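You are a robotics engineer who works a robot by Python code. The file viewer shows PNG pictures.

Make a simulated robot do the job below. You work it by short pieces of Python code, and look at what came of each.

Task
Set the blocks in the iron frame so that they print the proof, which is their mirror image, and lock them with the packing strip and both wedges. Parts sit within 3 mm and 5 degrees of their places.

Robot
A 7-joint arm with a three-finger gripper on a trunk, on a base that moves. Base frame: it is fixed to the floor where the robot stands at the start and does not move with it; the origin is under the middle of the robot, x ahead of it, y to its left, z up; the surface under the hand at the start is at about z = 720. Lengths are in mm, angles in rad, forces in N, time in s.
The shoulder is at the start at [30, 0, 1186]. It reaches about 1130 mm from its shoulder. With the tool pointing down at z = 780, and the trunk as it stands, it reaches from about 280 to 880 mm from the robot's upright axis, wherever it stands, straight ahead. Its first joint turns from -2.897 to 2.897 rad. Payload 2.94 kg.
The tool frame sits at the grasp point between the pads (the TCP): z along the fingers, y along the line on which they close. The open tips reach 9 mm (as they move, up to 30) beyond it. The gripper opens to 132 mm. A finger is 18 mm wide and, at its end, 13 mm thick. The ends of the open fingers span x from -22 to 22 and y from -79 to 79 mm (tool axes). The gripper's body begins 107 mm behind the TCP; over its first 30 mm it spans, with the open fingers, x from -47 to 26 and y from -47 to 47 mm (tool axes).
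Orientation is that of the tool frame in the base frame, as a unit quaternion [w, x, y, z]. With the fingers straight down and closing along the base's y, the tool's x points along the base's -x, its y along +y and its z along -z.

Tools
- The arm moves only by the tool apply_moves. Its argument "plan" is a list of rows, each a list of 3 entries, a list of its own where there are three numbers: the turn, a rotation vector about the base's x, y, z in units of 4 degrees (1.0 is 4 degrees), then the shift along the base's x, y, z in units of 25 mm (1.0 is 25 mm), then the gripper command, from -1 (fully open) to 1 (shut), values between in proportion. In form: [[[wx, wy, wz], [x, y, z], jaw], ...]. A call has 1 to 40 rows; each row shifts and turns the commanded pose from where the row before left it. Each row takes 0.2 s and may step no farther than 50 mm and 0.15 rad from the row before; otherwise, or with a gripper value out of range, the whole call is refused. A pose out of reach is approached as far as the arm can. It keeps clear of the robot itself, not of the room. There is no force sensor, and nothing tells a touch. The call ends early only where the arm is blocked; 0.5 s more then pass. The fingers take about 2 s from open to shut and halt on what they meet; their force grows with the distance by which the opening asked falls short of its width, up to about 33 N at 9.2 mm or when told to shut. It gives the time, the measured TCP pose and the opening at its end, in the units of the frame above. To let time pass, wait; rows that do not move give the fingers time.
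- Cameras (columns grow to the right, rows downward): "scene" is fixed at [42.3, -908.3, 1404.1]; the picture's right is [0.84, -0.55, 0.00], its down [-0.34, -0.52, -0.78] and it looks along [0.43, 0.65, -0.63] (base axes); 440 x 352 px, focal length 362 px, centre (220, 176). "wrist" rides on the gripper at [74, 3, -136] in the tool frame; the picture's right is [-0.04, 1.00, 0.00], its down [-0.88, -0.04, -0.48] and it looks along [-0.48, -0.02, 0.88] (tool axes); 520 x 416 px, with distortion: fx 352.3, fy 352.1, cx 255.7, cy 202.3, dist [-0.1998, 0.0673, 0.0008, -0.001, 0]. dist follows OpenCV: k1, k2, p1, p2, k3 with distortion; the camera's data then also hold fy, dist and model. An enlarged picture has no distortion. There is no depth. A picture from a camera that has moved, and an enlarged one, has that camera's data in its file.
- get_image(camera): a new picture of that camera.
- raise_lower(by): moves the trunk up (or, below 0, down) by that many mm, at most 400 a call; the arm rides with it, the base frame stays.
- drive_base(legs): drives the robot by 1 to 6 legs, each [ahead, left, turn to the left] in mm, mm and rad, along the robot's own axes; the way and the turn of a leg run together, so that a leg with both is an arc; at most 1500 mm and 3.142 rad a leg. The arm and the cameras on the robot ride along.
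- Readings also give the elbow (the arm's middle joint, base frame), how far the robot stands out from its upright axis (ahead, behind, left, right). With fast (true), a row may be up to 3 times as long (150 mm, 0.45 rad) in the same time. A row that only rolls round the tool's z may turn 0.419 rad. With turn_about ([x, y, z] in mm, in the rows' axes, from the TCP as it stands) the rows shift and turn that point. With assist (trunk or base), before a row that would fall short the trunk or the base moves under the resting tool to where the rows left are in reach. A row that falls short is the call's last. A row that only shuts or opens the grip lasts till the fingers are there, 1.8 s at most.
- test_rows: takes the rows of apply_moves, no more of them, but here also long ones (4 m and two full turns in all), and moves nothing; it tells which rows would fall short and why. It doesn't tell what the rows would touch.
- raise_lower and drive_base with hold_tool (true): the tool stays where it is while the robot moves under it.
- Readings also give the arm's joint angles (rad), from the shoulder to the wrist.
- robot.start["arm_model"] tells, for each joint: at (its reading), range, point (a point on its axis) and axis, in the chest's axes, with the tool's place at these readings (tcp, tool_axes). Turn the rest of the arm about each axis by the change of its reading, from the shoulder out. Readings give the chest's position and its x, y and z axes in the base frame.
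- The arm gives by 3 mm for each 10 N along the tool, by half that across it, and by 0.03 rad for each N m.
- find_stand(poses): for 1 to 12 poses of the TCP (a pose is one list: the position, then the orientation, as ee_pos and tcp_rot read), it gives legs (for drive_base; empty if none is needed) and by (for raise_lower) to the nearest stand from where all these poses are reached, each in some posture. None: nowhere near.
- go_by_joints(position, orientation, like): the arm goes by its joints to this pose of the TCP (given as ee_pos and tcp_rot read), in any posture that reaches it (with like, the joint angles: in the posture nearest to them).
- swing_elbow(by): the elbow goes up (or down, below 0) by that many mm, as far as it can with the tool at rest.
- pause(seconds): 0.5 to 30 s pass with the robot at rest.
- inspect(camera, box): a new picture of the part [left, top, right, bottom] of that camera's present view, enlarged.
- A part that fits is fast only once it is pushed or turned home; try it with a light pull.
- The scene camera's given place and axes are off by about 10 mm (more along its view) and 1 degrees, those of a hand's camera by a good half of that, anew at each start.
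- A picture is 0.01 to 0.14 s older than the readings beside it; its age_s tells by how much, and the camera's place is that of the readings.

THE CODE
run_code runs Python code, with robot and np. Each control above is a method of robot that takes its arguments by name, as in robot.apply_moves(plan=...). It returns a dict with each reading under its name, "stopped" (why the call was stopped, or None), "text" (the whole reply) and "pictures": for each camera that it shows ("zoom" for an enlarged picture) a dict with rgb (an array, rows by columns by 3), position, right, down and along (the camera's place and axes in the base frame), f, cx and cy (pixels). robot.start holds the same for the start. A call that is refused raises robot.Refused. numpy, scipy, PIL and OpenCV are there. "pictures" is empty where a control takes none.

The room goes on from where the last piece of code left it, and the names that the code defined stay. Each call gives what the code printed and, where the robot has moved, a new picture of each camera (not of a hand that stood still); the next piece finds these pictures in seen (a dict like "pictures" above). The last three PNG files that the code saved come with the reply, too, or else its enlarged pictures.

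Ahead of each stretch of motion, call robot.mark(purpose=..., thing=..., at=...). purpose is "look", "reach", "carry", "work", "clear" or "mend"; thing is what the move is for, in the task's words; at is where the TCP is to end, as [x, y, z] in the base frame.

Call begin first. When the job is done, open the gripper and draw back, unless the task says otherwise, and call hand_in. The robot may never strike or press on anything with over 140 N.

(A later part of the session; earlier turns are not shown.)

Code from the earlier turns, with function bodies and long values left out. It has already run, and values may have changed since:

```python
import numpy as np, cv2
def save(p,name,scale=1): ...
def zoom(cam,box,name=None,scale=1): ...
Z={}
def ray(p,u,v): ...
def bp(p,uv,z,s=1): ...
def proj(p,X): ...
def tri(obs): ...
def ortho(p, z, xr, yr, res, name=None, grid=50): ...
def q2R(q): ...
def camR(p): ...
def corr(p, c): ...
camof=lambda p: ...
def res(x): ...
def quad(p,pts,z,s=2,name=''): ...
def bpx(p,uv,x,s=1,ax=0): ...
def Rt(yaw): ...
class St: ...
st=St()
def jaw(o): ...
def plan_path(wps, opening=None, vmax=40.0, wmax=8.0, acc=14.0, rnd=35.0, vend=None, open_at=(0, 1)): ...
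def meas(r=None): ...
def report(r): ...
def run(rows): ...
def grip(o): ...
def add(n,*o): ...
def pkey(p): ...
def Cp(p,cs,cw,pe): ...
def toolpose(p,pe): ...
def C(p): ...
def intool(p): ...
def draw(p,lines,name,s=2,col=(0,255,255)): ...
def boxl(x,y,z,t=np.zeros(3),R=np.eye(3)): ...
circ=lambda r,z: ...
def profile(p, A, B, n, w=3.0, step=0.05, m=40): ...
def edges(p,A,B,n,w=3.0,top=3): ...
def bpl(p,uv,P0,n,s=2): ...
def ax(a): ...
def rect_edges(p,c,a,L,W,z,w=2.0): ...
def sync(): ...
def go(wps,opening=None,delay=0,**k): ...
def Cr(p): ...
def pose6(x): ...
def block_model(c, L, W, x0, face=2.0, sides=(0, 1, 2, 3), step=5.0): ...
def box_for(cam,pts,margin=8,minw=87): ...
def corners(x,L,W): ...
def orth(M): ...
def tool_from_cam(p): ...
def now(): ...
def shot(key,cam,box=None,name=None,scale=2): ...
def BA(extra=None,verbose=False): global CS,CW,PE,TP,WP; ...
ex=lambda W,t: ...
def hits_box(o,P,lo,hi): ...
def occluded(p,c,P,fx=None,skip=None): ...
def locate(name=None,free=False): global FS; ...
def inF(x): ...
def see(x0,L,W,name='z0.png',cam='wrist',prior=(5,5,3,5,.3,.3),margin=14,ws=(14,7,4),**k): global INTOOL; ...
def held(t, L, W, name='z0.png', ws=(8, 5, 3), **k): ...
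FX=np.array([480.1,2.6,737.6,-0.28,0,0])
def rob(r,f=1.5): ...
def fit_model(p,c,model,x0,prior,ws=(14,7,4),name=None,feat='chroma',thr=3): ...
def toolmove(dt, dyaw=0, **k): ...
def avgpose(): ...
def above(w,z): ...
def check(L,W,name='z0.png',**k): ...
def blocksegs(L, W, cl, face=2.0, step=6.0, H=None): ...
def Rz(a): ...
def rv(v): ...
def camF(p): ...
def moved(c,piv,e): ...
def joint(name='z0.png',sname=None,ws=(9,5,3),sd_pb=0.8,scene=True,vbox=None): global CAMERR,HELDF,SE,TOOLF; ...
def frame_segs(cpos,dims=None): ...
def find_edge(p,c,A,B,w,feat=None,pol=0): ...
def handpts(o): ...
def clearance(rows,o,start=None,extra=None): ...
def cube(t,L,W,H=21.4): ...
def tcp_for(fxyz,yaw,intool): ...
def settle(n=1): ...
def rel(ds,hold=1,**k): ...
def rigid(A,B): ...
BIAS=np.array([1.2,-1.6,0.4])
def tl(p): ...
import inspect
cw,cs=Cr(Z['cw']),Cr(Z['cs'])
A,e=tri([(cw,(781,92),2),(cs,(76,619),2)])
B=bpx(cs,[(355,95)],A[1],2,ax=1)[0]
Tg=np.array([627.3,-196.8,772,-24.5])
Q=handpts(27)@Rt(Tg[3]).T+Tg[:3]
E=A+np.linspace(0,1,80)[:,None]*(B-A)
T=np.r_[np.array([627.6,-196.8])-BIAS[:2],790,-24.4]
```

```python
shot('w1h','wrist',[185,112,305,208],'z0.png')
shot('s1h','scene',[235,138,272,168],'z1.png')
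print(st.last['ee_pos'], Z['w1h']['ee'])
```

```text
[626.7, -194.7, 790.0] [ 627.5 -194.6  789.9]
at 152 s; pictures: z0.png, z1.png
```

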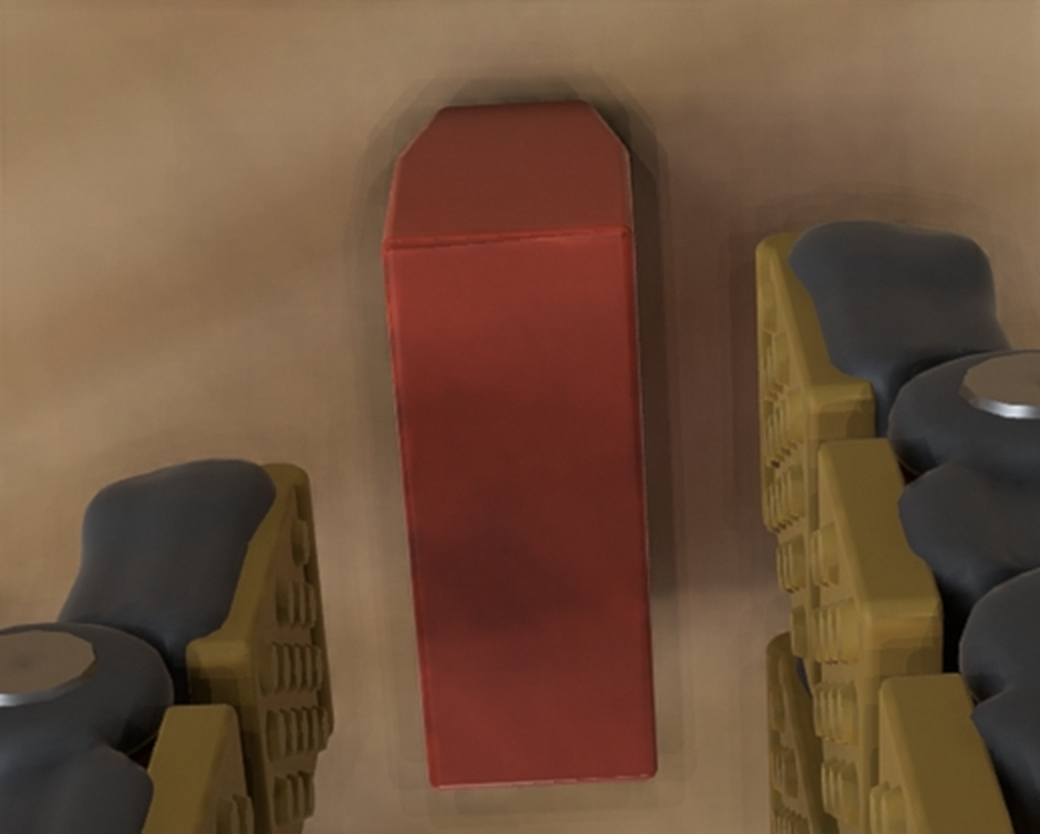

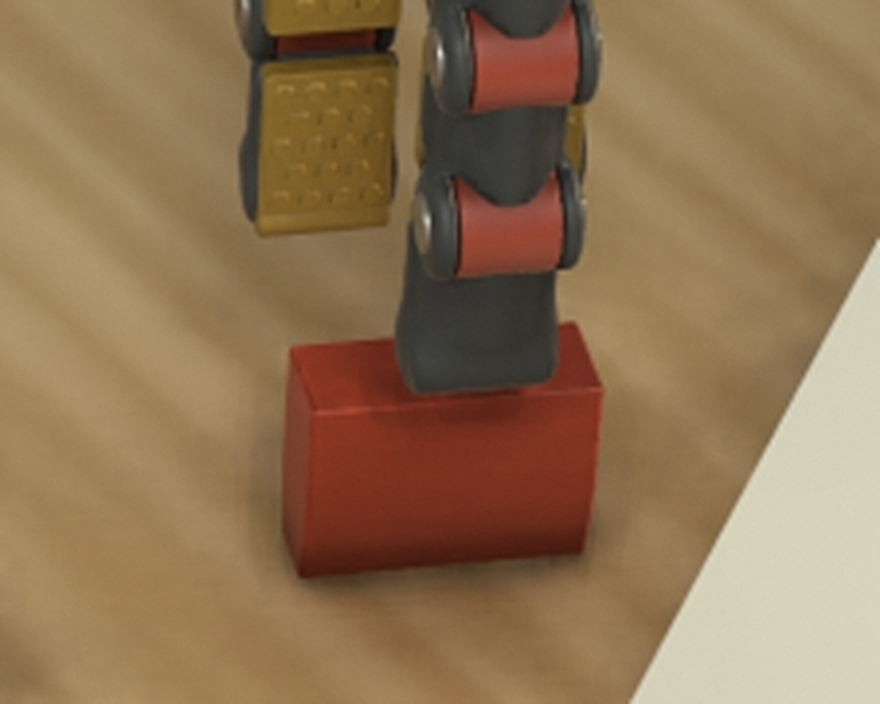

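```python
p=Z['w1h']; cw=Cr(p); cs=Cr(Z['s1h'])
wt=[(384,242),(633,227),(657,777),(430,788)]
stt=[(312,410),(290,347),(576,322),(603,389)]
for a,b in zip(wt,stt): print(tri([(cw,a,2),(cs,b,2)]))
print('foot',tri([(cw,(438,107),2),(cs,(302,577),2)]))
for z in (747.3,748.3,749.3):
    X=bp(cw,wt,z,2); print(z,X.mean(0),[round(np.linalg.norm(X[(i+1)%4]-X[i]),2) for i in range(4)], 'tool',p['R'].T@(X.mean(0)-p['ee']))
F_=bp(cw,[(438,107),(591,99)],719.4,2); print(F_,np.linalg.norm(F_[1]-F_[0]))
n=np.array([np.cos(np.radians(-24.3)),np.sin(np.radians(-24.3)),0])
print(bpl(cw,[(384,242),(633,227),(398,157),(630,150)],F_.mean(0),n))
# scene only
F2=bp(cs,[(302,577),(583,552)],719.4,2); print(F2,np.linalg.norm(F2[1]-F2[0]))
m=np.array([-n[1],n[0],0]); print(bpl(cs,[(312,410),(603,389)],F2.mean(0)-m*2.4,m), bpl(cs,[(290,347),(576,322)],F2.mean(0)+m*13.1,m))
```

```text
(array([ 606.6, -194.7,  748.3]), [0.18, 0.18])
(array([ 613.2, -180.7,  747.5]), [0.26, 0.26])
(array([ 648.9, -197. ,  747.5]), [0.31, 0.31])
(array([ 642.3, -211.2,  747.5]), [0.34, 0.34])
foot (array([ 607.8, -192.8,  718.7]), [0.45, 0.45])
747.3 [ 627.6 -195.9  747.3] [np.float64(15.6), np.float64(39.16), np.float64(15.64), np.float64(39.0)] tool [-0.6 -1.3 42.6]
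748.3 [ 627.2 -195.7  748.3] [np.float64(15.51), np.float64(38.95), np.float64(15.55), np.float64(38.79)] tool [-0.1 -1.2 41.6]
749.3 [ 626.8 -195.5  749.3] [np.float64(15.43), np.float64(38.73), np.float64(15.46), np.float64(38.57)] tool [ 0.3 -1.2 40.6]
[[ 607.2 -192.5  719.4]
 [ 611.7 -182.6  719.4]] 10.823310778855362
[[ 606.3 -194.6  748.7]
 [ 612.7 -180.4  748.4]
 [ 606.3 -194.6  730.9]
 [ 612.7 -180.3  732.2]]
[[ 607.7 -193.6  719.4]
 [ 643.  -209.7  719.4]] 38.78396576597342
[[ 606.1 -195.6  749.1]
 [ 642.1 -211.9  748.2]] [[ 612.8 -181.6  748.3]
 [ 648.5 -197.8  748.2]]
at 152 s; pictures: none, as the robot has not moved
```

```python
toolmove((-0.3,-1.2,17.4),0.1,vmax=12,acc=5)
grip(11.3)
x=held([0,0,24.8,0],39.0,15.6,'z0.png',ws=(8,5,3),face=0.3)
shot('w1g_','wrist',[185,125,305,221],'z1.png')
shot('s1g_','scene',[235,138,272,168],'z2.png')
```

```text
t 152.8 pos [ 626.  -198.4  775.4] cmd [ 626.2 -196.4  772.6] yaw -24.49 cmd -24.30 lean [0.07, 0.34] open 27.3 stopped None j [0.32, 0.7, 0.63, 1.26, 0.01, 0.55, 0.1]
t 153.8 pos [ 626.1 -198.5  775.5] cmd [ 626.2 -196.4  772.6] yaw -24.49 cmd -24.30 lean [0.07, 0.34] open 16.0 stopped None j [0.32, 0.7, 0.63, 1.26, 0.01, 0.55, 0.1]
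seen [628.21, -197.96, 748.67, -24.48, 0.82, 1.38] (18, 18) in tool [-0.71, -0.08, 26.65, -0.03]
at 154 s; pictures: scene, wrist, z0.png, z1.png, z2.png
```

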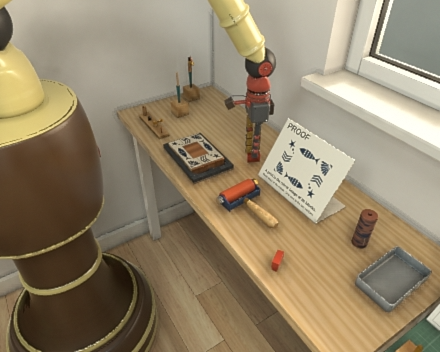

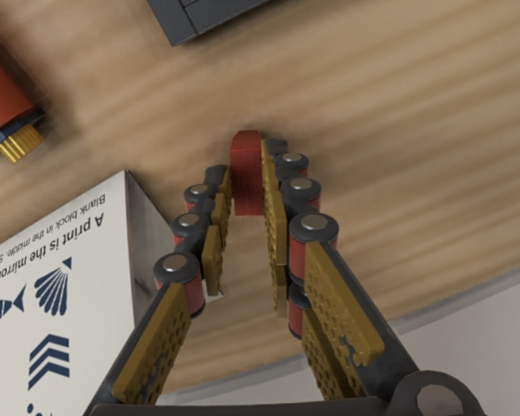

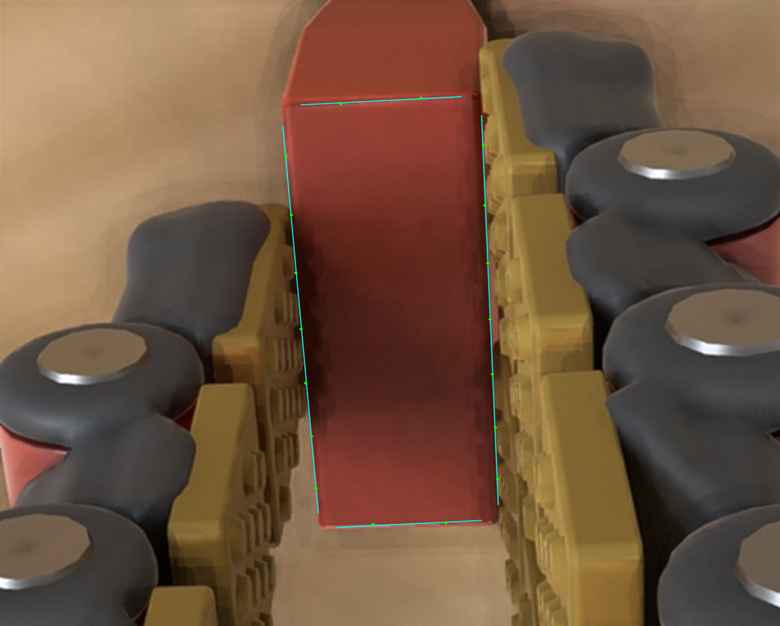

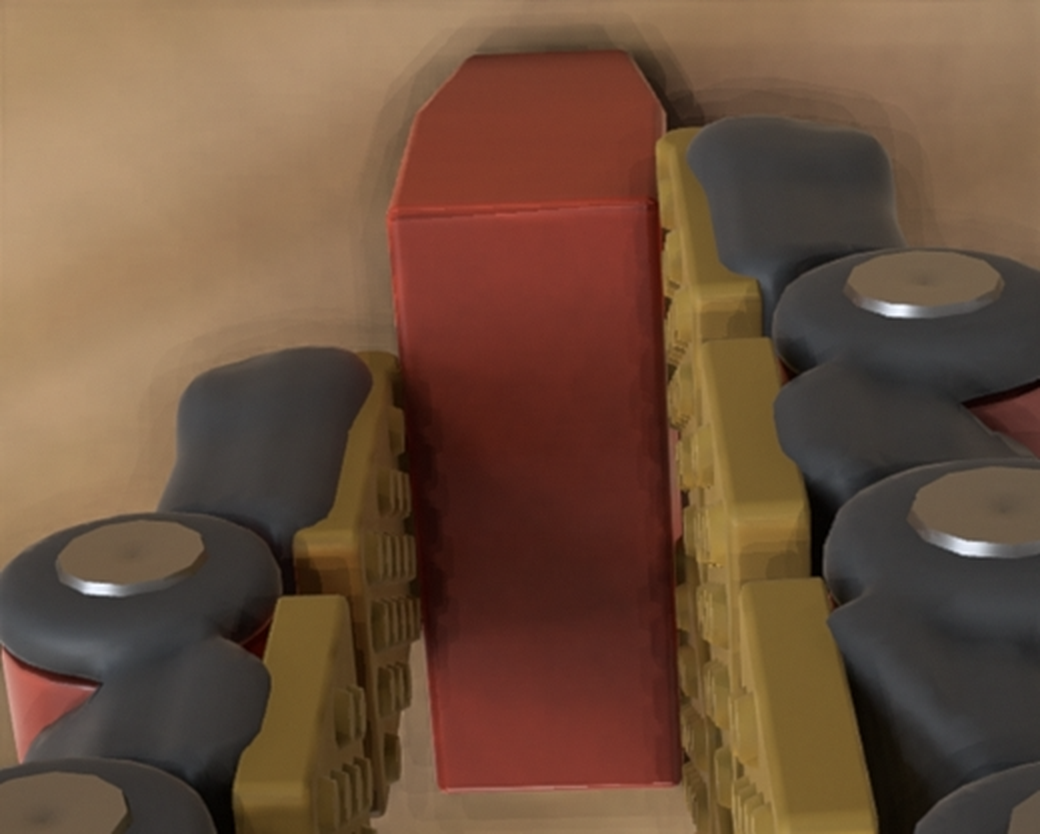

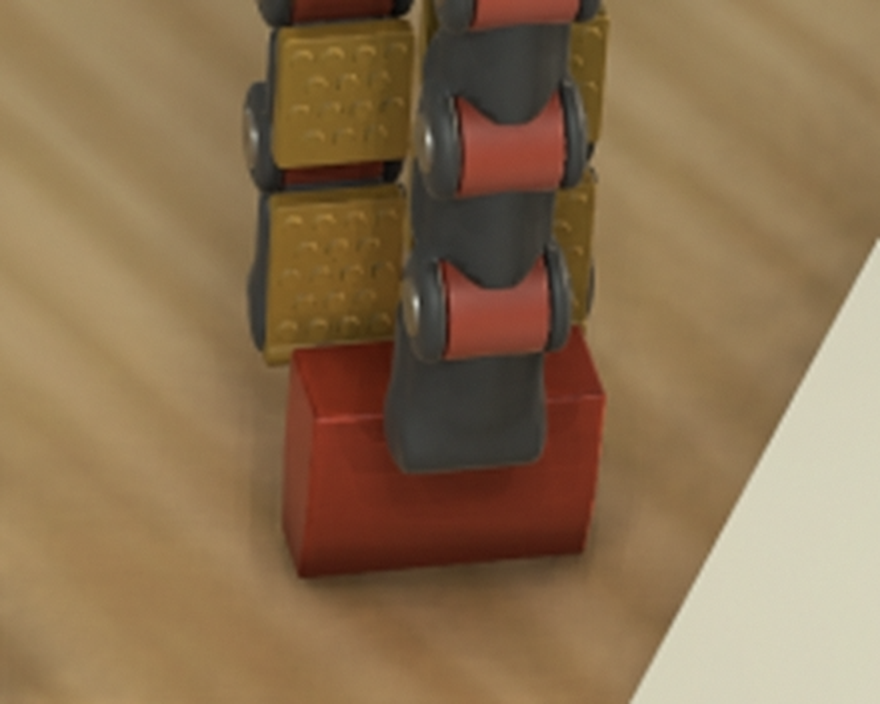

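```python
robot.mark(purpose='mend',thing='first wedge',at=[626.7,-196.8,773.0])
grip(21)
toolmove((0,1.4,2.5),0,vmax=3,acc=3)
x=held([0,0,24.8,0],39.0,15.6,'z0.png',ws=(8,5,3),face=0.3)
shot('s1g_','scene',[235,138,272,168],'z2.png')
```

```text
t 154.6 pos [ 626.7 -198.1  773.7] cmd [ 626.2 -196.4  772.6] yaw -24.49 cmd -24.30 lean [-0.04, 0.36] open 20.3 stopped None j [0.32, 0.7, 0.63, 1.26, 0.01, 0.55, 0.1]
t 155.4 pos [ 627.7 -197.6  772.1] cmd [ 626.8 -195.1  770.1] yaw -24.49 cmd -24.30 lean [-0.04, 0.36] open 20.3 stopped None j [0.32, 0.7, 0.63, 1.26, 0.01, 0.55, 0.1]
seen [627.73, -196.67, 749.67, -24.48, 0.26, 1.75] (17, 18) in tool [-0.06, 0.37, 24.13, -0.01]
at 155 s; pictures: scene, wrist, z0.png, z2.png
```

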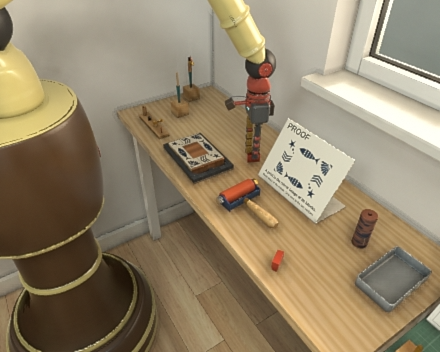

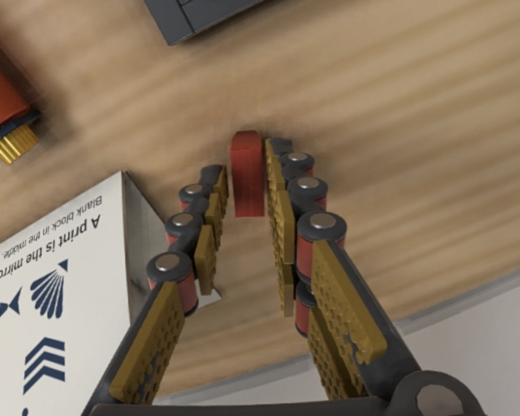

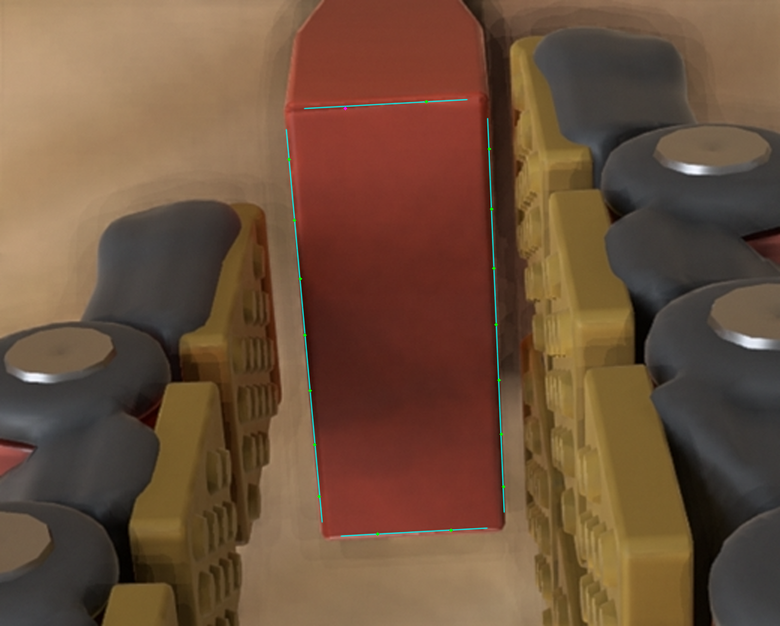

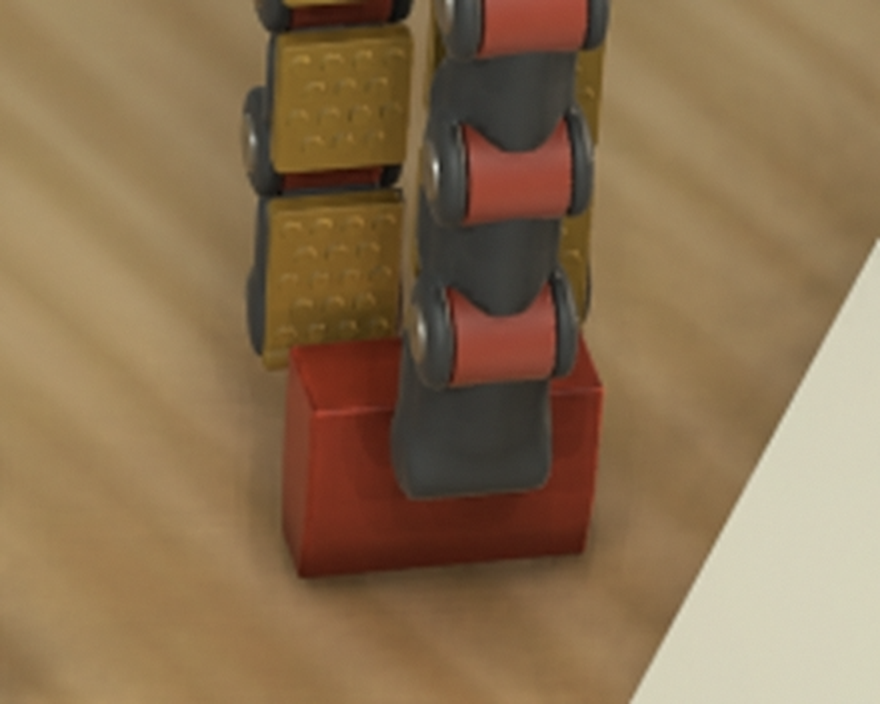

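```python
robot.mark(purpose='reach',thing='first wedge',at=[626.8,-196.8,773.0])
grip(11.0)
x=held([0,0,24.5,0],39.0,15.6,'z0.png',ws=(8,5,3),face=0.3)
shot('s1g_','scene',[235,138,272,168],'z2.png')
IT=INTOOL.copy()
for fx in (27.9,-27.9):
    T=tcp_for((fx,-175.8,16.2+24.5),0,IT); print(T)
    rows=plan_path([np.r_[st.pos[:2],812,st.yaw],above(T,812),T],rnd=[20,10]); clearance(rows,15.6,extra=cube(IT,39,15.6,29))
```

```text
t 156.4 pos [ 627.6 -197.8  772.2] cmd [ 626.8 -195.1  770.1] yaw -24.37 cmd -24.30 lean [-0.06, 0.25] open 15.8 stopped None j [0.32, 0.7, 0.63, 1.26, 0.01, 0.55, 0.1]
seen [627.87, -197.35, 748.66, -24.53, 0.19, 1.11] (17, 18) in tool [-0.52, -0.11, 25.24, -0.04]
[ 507.6 -172.3  803.1   -2. ]
{'card': (4.7, [627.0, -195.0, 777.0])}
[ 451.8 -170.6  803.1   -2. ]
{'card': (4.7, [627.0, -195.0, 782.0])}
at 156 s; pictures: scene, wrist, z0.png, z2.png
```

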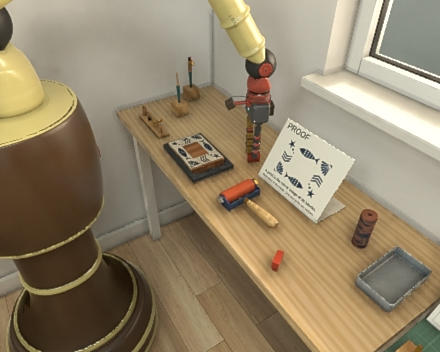

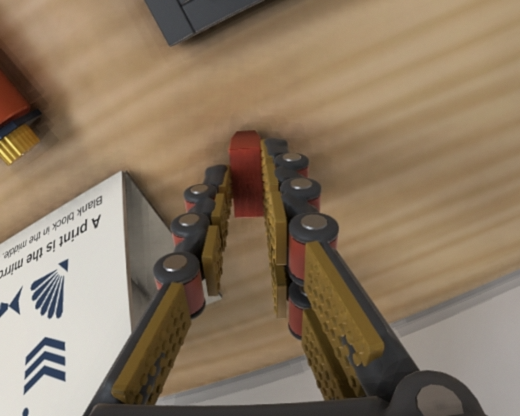

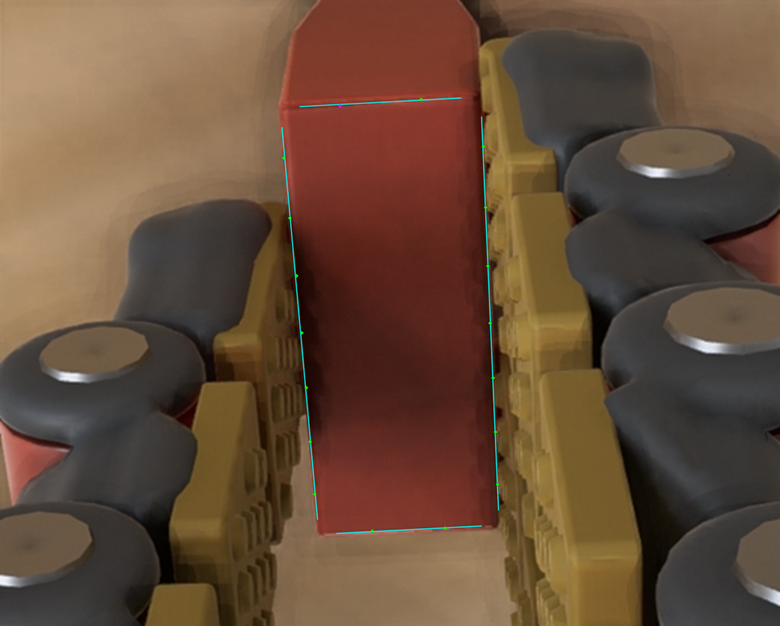

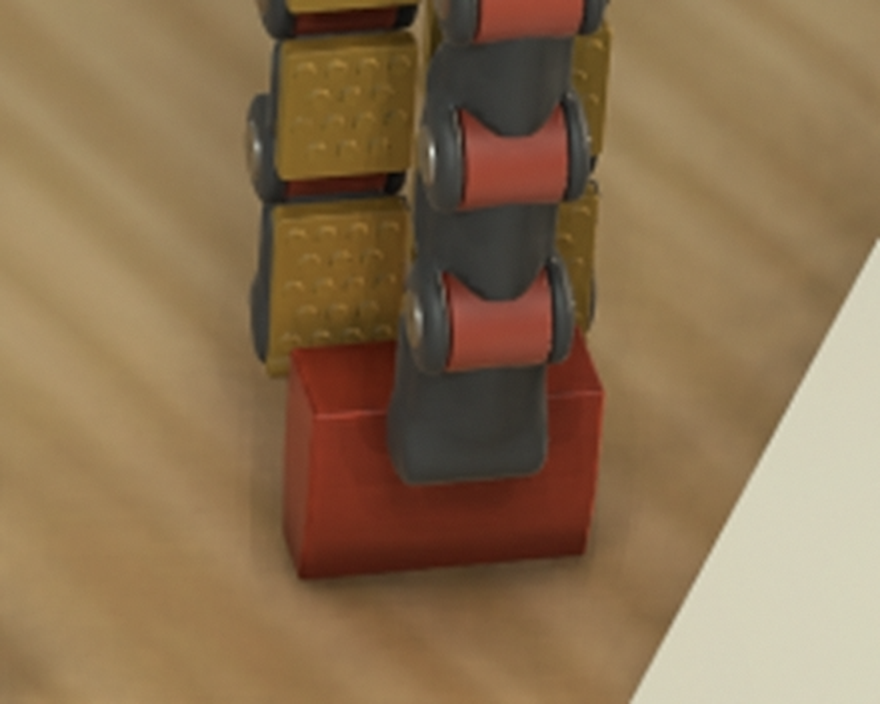

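```python
T=tcp_for((27.9,-175.8,40.0),0,IT); Tf=tcp_for((27.9,-175.8,16.2),0,IT)
robot.mark(purpose='carry',thing='first wedge',at=[float(a) for a in Tf[:3]])
r=go([np.r_[st.pos[:2],816,st.yaw],above(T,816),T],rnd=[22,13],vmax=32,acc=10,vend=5)
HB=dict(t=IT.copy(),L=39.0,W=15.6,face=0.3,H=29); SE=np.zeros(6)
x=joint('z0.png','z1.png',ws=(7,4,2.5),sd_pb=.4,vbox=[150,50,350,210],scene=True)
shot('w1p','wrist',[185,105,305,201],'z2.png')
```

```text
t 159.0 pos [ 507.6 -172.4  804.4] cmd [ 507.6 -172.3  802.4] yaw -2.06 cmd -2.04 lean [-0.23, -0.11] open 15.8 stopped None j [0.35, 0.41, 0.76, 1.59, -0.01, 0.38, -0.3]
inliers {'w:fish2': [12, 12], 'w:F': [24, 24], 'w:shell1': [10, 10], 'w:strip': [11, 13], 'w:H': [15, 16], 'w:star2': [6, 6], 'w:chev2': [3, 3], 'w:fish1': [12, 12], 'w:blank': [1, 1], 'w:chev1': [2, 2], 'w:shell2': [7, 7], 's:chev2': [9, 9], 's:shell2': [7, 7], 's:F': [8, 8], 's:shell1': [8, 12], 's:star2': [12, 17], 's:strip': [12, 13], 's:fish1': [12, 12], 's:H': [5, 5], 's:chev1': [0, 2]}
cam err [0.58, 1.16, 0.57, 0.03, 0.05, 0.11] scene [-0.07, 0.17, -0.53, -0.08, 0.06, 0.04]
tool [26.83, -174.15, 66.26, -0.29] lean [-0.29, -0.18] cmd [26.14, -174.13, 64.84]
   shell1 [36.39, -19.51, -0.1, 8.69] sd [0.13, 0.19]
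   chev2 [0.75, -19.2, 0.06, 8.59] sd [0.13, 0.27]
   star2 [-36.5, -18.92, -0.36, 8.61] sd [0.12, 0.21]
   fish2 [42.53, -79.4, -0.04, 8.59] sd [0.11, 0.4]
   blank [0.98, -79.17, 0.21, 7.81] sd [0.4, 0.23]
   fish1 [-41.67, -79.37, -0.08, 8.61] sd [0.1, 0.4]
   star1 [37.12, -139.35, -0.12, 8.6] sd [0.4, 0.4]
   chev1 [0.58, -139.4, 0.53, 8.65] sd [0.4, 0.14]
   shell2 [-36.07, -138.36, -0.15, 8.63] sd [0.13, 0.17]
   strip [-0.74, -163.46, 0.03, 8.26] sd [0.17, 0.09]
HELD [27.26, -174.36, 41.26, -0.31] tilt [1.28, -0.17] in tool [-0.56, -0.12, 25.0, -0.02]
at 159 s; pictures: scene, wrist, z0.png, z1.png, z2.png
```

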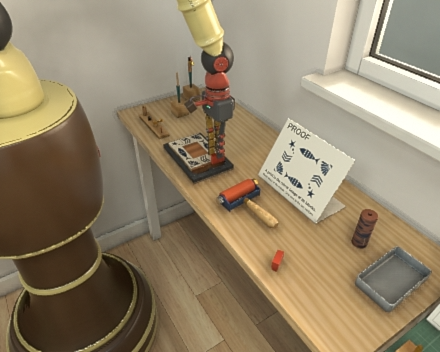

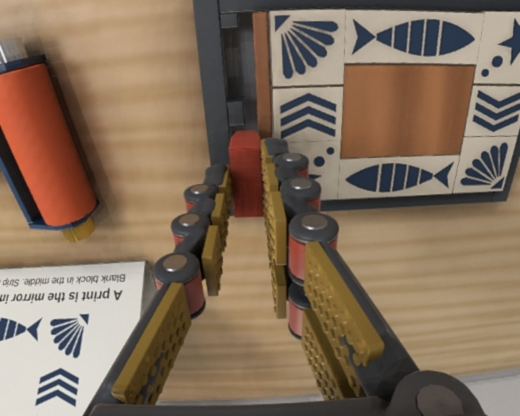

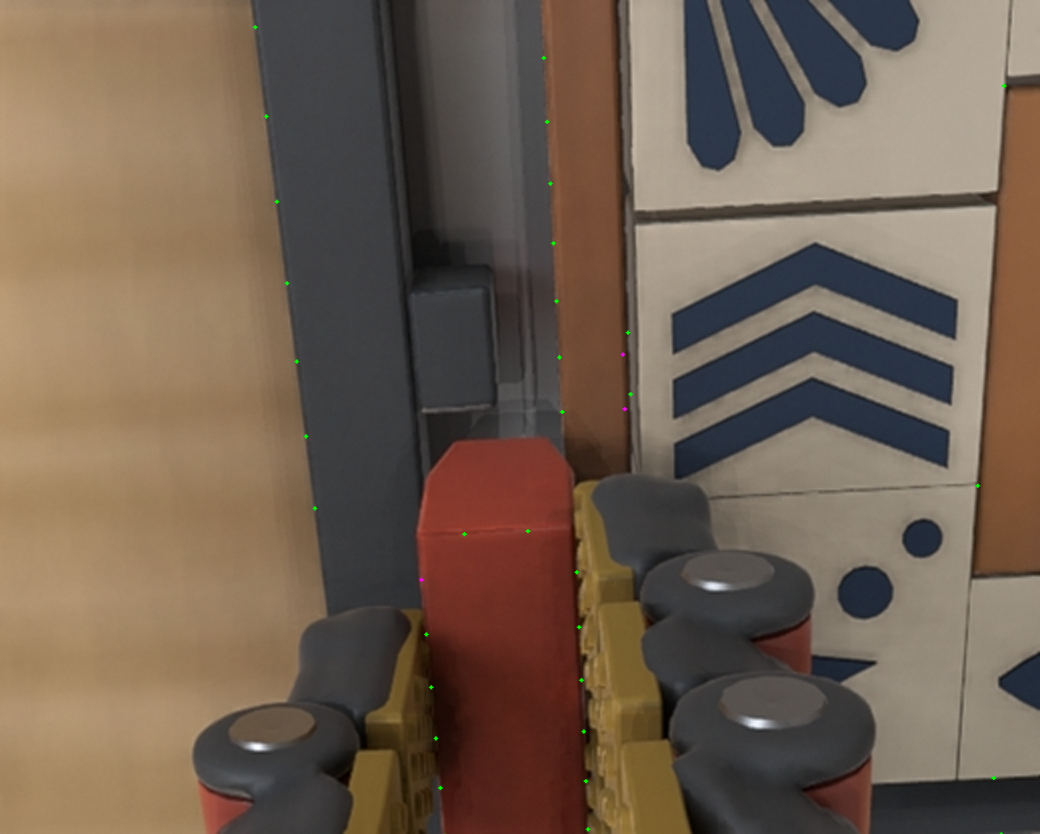

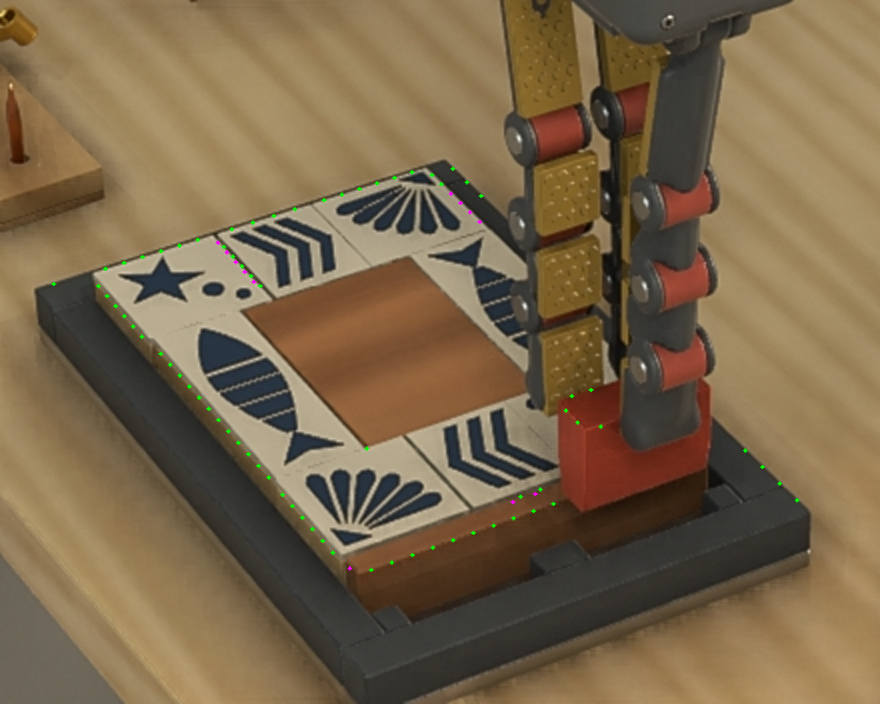

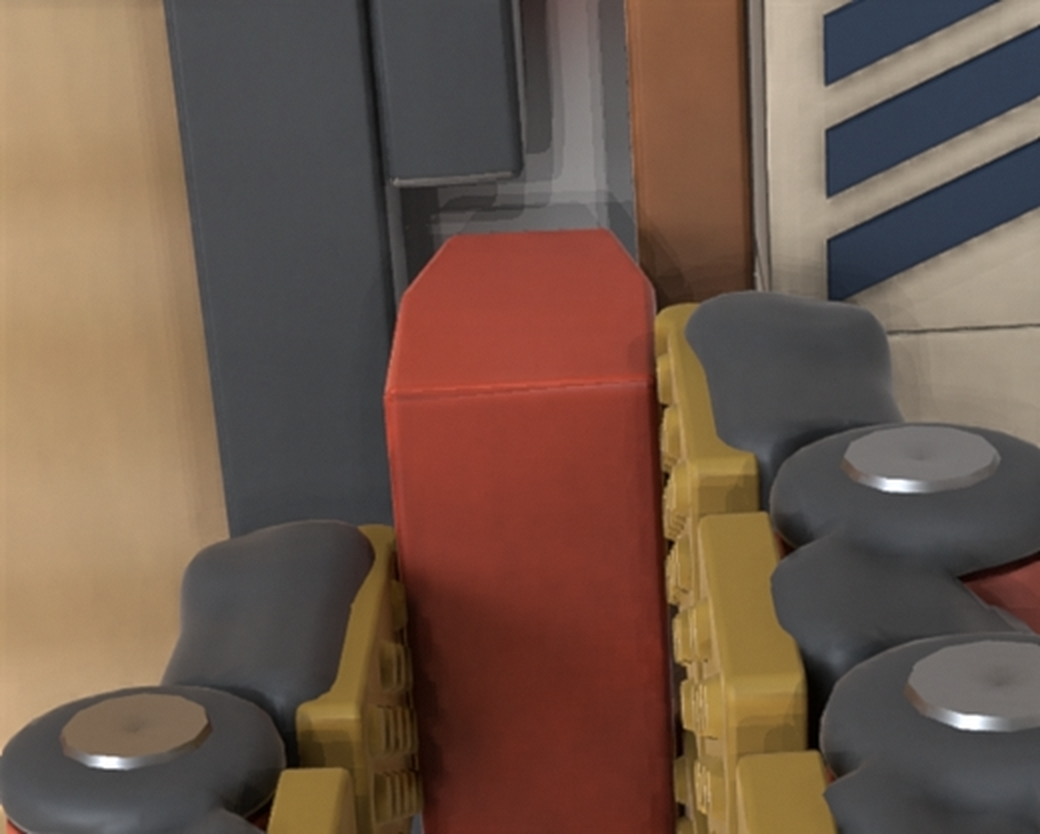

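```python
rel([(0.7,-1.3,-2.5),(0.7,-1.3,-9.6)],vmax=4,acc=3,rnd=2)
x=joint('z0.png','z1.png',ws=(5,3.5,2.5),sd_pb=.4,vbox=[185,85,305,181],scene=True)
shot('s1p','scene',[204,149,238,176],'z2.png')
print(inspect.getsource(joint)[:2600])
```

```text
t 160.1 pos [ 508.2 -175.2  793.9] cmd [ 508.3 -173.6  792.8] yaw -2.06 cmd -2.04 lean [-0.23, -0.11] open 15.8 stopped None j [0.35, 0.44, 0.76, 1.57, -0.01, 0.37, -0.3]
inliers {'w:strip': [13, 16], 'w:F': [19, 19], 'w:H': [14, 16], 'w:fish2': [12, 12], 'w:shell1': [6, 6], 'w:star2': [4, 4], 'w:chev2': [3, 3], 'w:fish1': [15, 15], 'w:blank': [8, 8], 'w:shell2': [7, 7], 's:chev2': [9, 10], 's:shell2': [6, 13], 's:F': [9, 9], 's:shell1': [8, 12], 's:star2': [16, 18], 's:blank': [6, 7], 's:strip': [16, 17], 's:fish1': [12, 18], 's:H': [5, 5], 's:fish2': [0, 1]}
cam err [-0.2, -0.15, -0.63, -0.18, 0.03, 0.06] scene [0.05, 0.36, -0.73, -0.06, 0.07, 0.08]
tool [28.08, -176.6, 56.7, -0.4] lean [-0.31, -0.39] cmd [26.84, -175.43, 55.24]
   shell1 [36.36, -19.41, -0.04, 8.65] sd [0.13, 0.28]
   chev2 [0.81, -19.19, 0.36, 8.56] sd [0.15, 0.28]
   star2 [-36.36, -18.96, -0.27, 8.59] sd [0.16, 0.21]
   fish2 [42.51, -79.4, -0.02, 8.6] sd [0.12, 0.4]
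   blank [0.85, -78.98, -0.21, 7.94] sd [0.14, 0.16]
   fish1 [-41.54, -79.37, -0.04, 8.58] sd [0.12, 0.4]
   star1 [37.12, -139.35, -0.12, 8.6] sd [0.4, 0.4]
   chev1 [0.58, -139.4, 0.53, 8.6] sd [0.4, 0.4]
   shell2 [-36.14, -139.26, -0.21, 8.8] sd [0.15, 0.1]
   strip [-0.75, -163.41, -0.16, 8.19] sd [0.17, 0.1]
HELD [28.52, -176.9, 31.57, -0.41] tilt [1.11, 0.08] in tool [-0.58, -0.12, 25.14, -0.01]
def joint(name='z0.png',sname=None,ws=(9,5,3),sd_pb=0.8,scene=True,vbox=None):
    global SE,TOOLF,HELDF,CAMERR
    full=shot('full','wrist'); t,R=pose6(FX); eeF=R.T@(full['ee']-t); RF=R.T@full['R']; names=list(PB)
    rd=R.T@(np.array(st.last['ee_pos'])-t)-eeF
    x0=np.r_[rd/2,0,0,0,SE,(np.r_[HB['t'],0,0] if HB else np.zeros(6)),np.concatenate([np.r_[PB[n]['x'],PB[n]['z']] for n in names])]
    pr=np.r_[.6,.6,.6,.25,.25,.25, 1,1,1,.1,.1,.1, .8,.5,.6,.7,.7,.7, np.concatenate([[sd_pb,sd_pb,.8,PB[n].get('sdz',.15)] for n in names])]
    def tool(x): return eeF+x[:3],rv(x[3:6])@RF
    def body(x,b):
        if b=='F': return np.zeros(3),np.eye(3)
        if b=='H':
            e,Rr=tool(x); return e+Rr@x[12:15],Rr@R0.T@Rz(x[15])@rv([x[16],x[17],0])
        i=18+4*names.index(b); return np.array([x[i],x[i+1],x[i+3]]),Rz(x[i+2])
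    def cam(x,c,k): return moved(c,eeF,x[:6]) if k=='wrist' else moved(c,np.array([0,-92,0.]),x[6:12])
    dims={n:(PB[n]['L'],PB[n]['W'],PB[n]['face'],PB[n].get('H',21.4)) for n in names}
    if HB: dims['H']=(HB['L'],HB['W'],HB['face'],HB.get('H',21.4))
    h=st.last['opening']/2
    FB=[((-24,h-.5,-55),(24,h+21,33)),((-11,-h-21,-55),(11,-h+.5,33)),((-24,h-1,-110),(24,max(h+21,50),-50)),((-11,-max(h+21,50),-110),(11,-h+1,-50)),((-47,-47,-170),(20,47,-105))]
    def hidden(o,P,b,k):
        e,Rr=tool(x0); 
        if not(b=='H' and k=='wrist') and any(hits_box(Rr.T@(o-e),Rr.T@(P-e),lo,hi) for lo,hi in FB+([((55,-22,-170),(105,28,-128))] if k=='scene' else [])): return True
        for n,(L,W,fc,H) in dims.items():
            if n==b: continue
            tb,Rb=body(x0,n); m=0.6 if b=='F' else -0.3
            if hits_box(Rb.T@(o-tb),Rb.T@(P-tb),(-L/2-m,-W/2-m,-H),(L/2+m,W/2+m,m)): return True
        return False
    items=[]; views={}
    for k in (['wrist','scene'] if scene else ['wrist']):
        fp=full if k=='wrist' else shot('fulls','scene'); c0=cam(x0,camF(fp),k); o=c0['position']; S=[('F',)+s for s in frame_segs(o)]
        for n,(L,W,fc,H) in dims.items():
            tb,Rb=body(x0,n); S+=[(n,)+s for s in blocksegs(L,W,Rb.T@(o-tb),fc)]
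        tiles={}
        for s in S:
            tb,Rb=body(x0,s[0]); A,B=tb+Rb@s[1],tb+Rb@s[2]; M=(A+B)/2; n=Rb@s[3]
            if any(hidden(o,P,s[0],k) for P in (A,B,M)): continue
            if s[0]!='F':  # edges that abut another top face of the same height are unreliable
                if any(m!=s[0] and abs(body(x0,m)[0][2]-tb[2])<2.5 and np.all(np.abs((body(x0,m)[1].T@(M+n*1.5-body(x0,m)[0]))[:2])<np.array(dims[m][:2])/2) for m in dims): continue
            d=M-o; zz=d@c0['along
at 160 s; pictures: scene, wrist, z0.png, z1.png, z2.png
```

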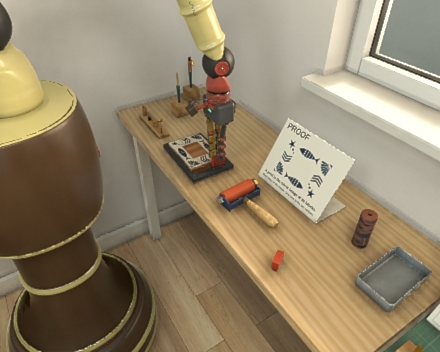

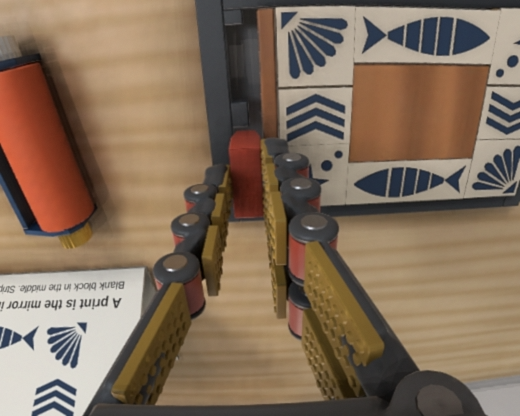

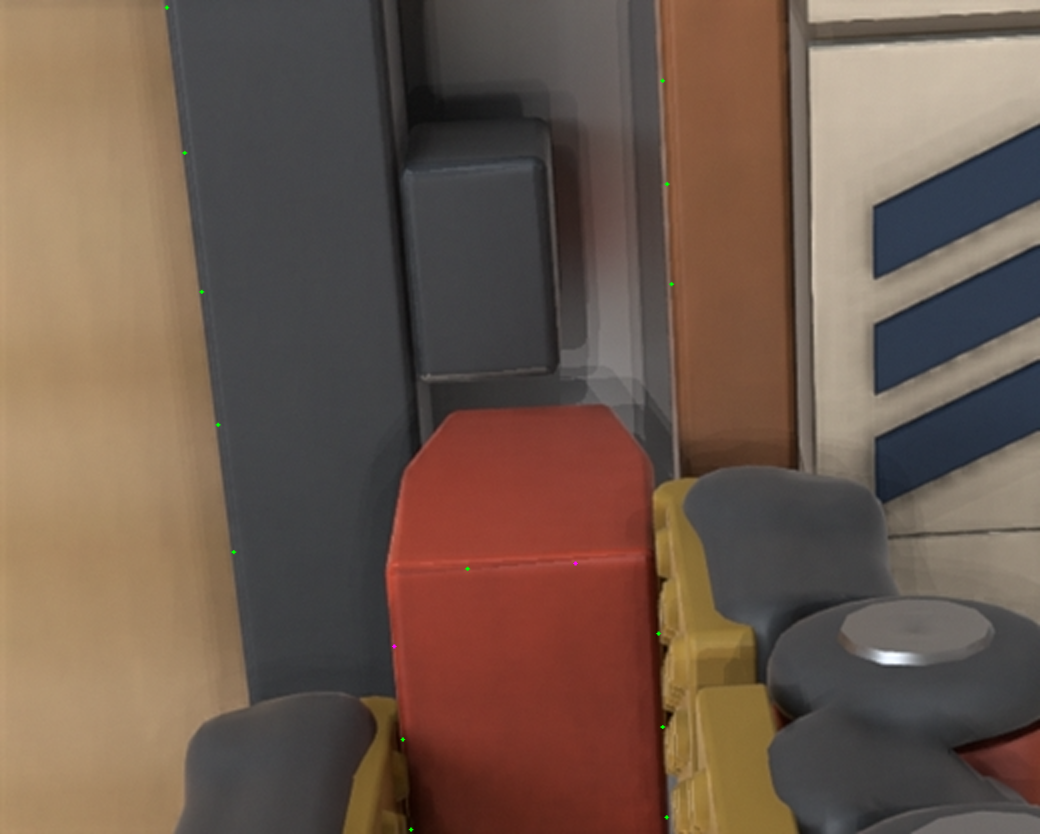

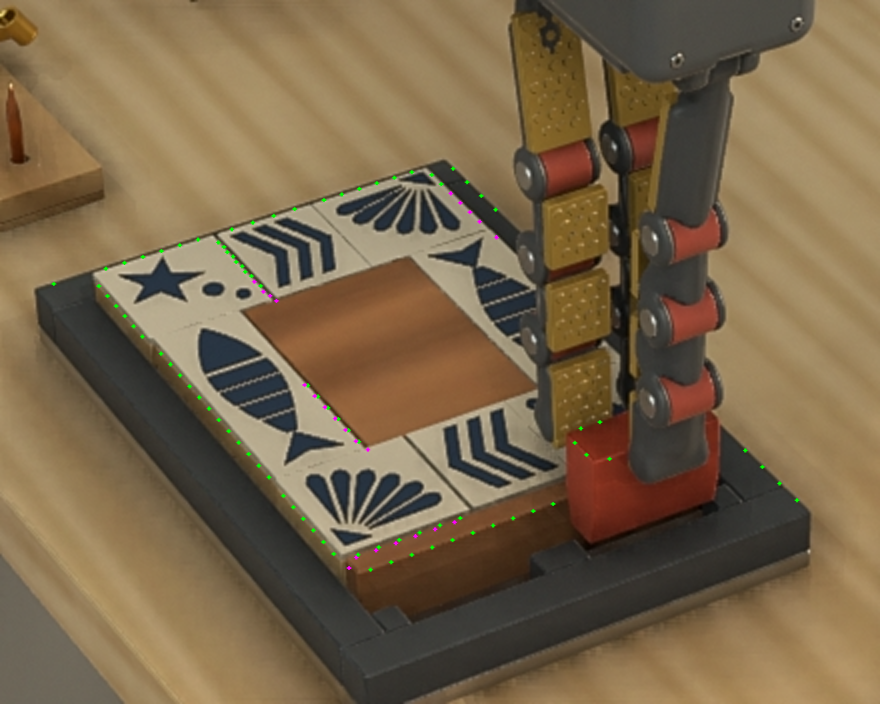

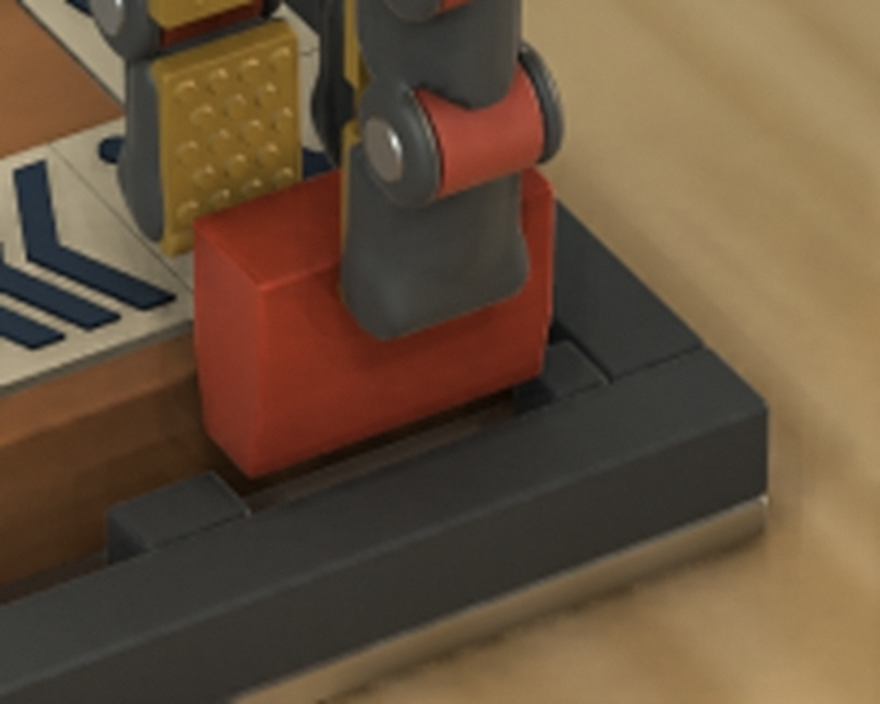

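```python
def cF(key):
    p=Z[key]; t,R=pose6(FX)
    if camof(p)=='scene': return moved(camF(p),np.array([0,-92,0.]),SE)
    return moved(camF(p),R.T@(Z['full']['ee']-t),CAMERR)
cw=cF('vwrist'); cs=cF('s1p')
np.set_printoptions(precision=2,suppress=True)
print('lug far edge',bp(cw,[(420,381),(559,374)],-0.2,2)); print('lug near edge',bp(cw,[(404,170),(548,158)],-0.2,2))
print('foot near edge',bp(cw,[(452,412),(608,405)],HELDF[2]-29,2))
print('tri foot',tri([(cw,(452,412),2),(cs,(252,478),2)]))
print('tri top',tri([(cw,(389,566),2),(cs,(260,287),2)]),tri([(cw,(652,555),2),(cs,(196,220),2)]))
print('tri lug',tri([(cw,(559,374),2),(cs,(215,472),2)]),tri([(cw,(548,158),2),(cs,(108,514),2)]))
print('scene lugs',bp(cs,[(215,472),(250,513),(108,514),(150,549),(553,399),(609,381),(572,341)],-0.2,2))
print('scene foot',bp(cs,[(252,478),(543,371)],HELDF[2]-29,2))
print('wall inner',bp(cw,[(403,150),(415,380),(421,450)],-0.3,2),'strip',bp(cw,[(663,80),(672,300),(678,470)],8.2,2))
```

```text
lug far edge [[   6.91 -184.17   -0.2 ]
 [   6.97 -174.78   -0.2 ]]
lug near edge [[  -7.12 -183.99   -0.2 ]
 [  -7.35 -174.57   -0.2 ]]
foot near edge [[   8.34 -182.01    2.57]
 [   8.46 -171.57    2.57]]
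tri foot (array([   8.49, -182.06,    2.95]), [0.27, 0.27])
tri top (array([   8.59, -184.47,   32.21]), [0.22, 0.22]) (array([   8.94, -169.2 ,   31.94]), [0.25, 0.25])
tri lug (array([   7.47, -174.9 ,   -0.58]), [0.4, 0.4]) (array([  -6.81, -174.71,   -1.11]), [0.36, 0.36])
scene lugs [[   7.67 -175.31   -0.2 ]
 [   7.26 -184.14   -0.2 ]
 [  -7.   -175.76   -0.2 ]
 [  -6.07 -183.98   -0.2 ]
 [  48.94 -183.82   -0.2 ]
 [  56.46 -184.27   -0.2 ]
 [  56.85 -175.33   -0.2 ]]
scene foot [[   9.04 -181.62    2.57]
 [  48.87 -181.64    2.57]]
wall inner [[  -8.38 -183.95   -0.3 ]
 [   6.85 -184.51   -0.3 ]
 [  11.72 -184.53   -0.3 ]] strip [[ -13.46 -166.95    8.2 ]
 [   0.17 -167.03    8.2 ]
 [  11.39 -167.16    8.2 ]]
at 160 s; pictures: none, as the robot has not moved
```

```python
rel([(-0.55,1.0,-1.2),(-0.55,1.1,-7.5)],vmax=3,acc=3,rnd=1)
x=joint('z0.png','z1.png',ws=(5,3.5,2.5),sd_pb=.4,vbox=[185,85,305,181],scene=True)
shot('s1p','scene',[204,149,238,176],'z1.png')
```

```text
t 161.2 pos [ 508.9 -174.8  791.9] cmd [ 507.74 -172.49  785.34] yaw -2.18 cmd -2.04 lean [-0.57, -0.1] open 15.8 stopped None j [0.35, 0.44, 0.77, 1.56, -0.02, 0.37, -0.29]
inliers {'w:strip': [10, 10], 'w:F': [19, 19], 'w:H': [13, 16], 'w:fish2': [12, 12], 'w:shell1': [6, 6], 'w:star2': [4, 4], 'w:chev2': [3, 3], 'w:fish1': [12, 12], 'w:blank': [4, 4], 'w:shell2': [7, 7], 'w:chev1': [1, 2], 's:chev2': [9, 10], 's:shell2': [7, 8], 's:F': [9, 9], 's:shell1': [8, 12], 's:star2': [15, 18], 's:blank': [0, 3], 's:strip': [10, 11], 's:fish1': [12, 12], 's:chev1': [1, 2], 's:H': [5, 5], 's:fish2': [0, 1]}
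cam err [0.67, 0.3, 0.59, -0.07, 0.06, 0.13] scene [0.11, 0.56, -0.87, -0.06, 0.09, 0.07]
tool [27.54, -174.82, 53.69, -0.31] lean [-0.53, -0.32] cmd [26.29, -174.33, 47.74]
   shell1 [36.33, -19.38, -0.04, 8.63] sd [0.13, 0.28]
   chev2 [0.75, -19.19, 0.34, 8.57] sd [0.16, 0.28]
   star2 [-36.42, -19.02, -0.4, 8.61] sd [0.16, 0.21]
   fish2 [42.45, -79.4, -0.03, 8.6] sd [0.12, 0.4]
   blank [0.85, -79.09, -0.29, 7.89] sd [0.4, 0.13]
   fish1 [-41.63, -79.37, -0.11, 8.58] sd [0.13, 0.4]
   star1 [37.12, -139.35, -0.12, 8.6] sd [0.4, 0.4]
   chev1 [0.91, -138.98, 0.56, 8.65] sd [0.23, 0.37]
   shell2 [-36.09, -138.5, -0.14, 8.7] sd [0.13, 0.18]
   strip [-0.69, -163.49, -0.11, 8.25] sd [0.16, 0.1]
HELD [27.87, -175.07, 28.94, -0.38] tilt [2.08, 0.03] in tool [-0.56, -0.11, 24.75, -0.07]
at 161 s; pictures: scene, wrist, z0.png, z1.png
```

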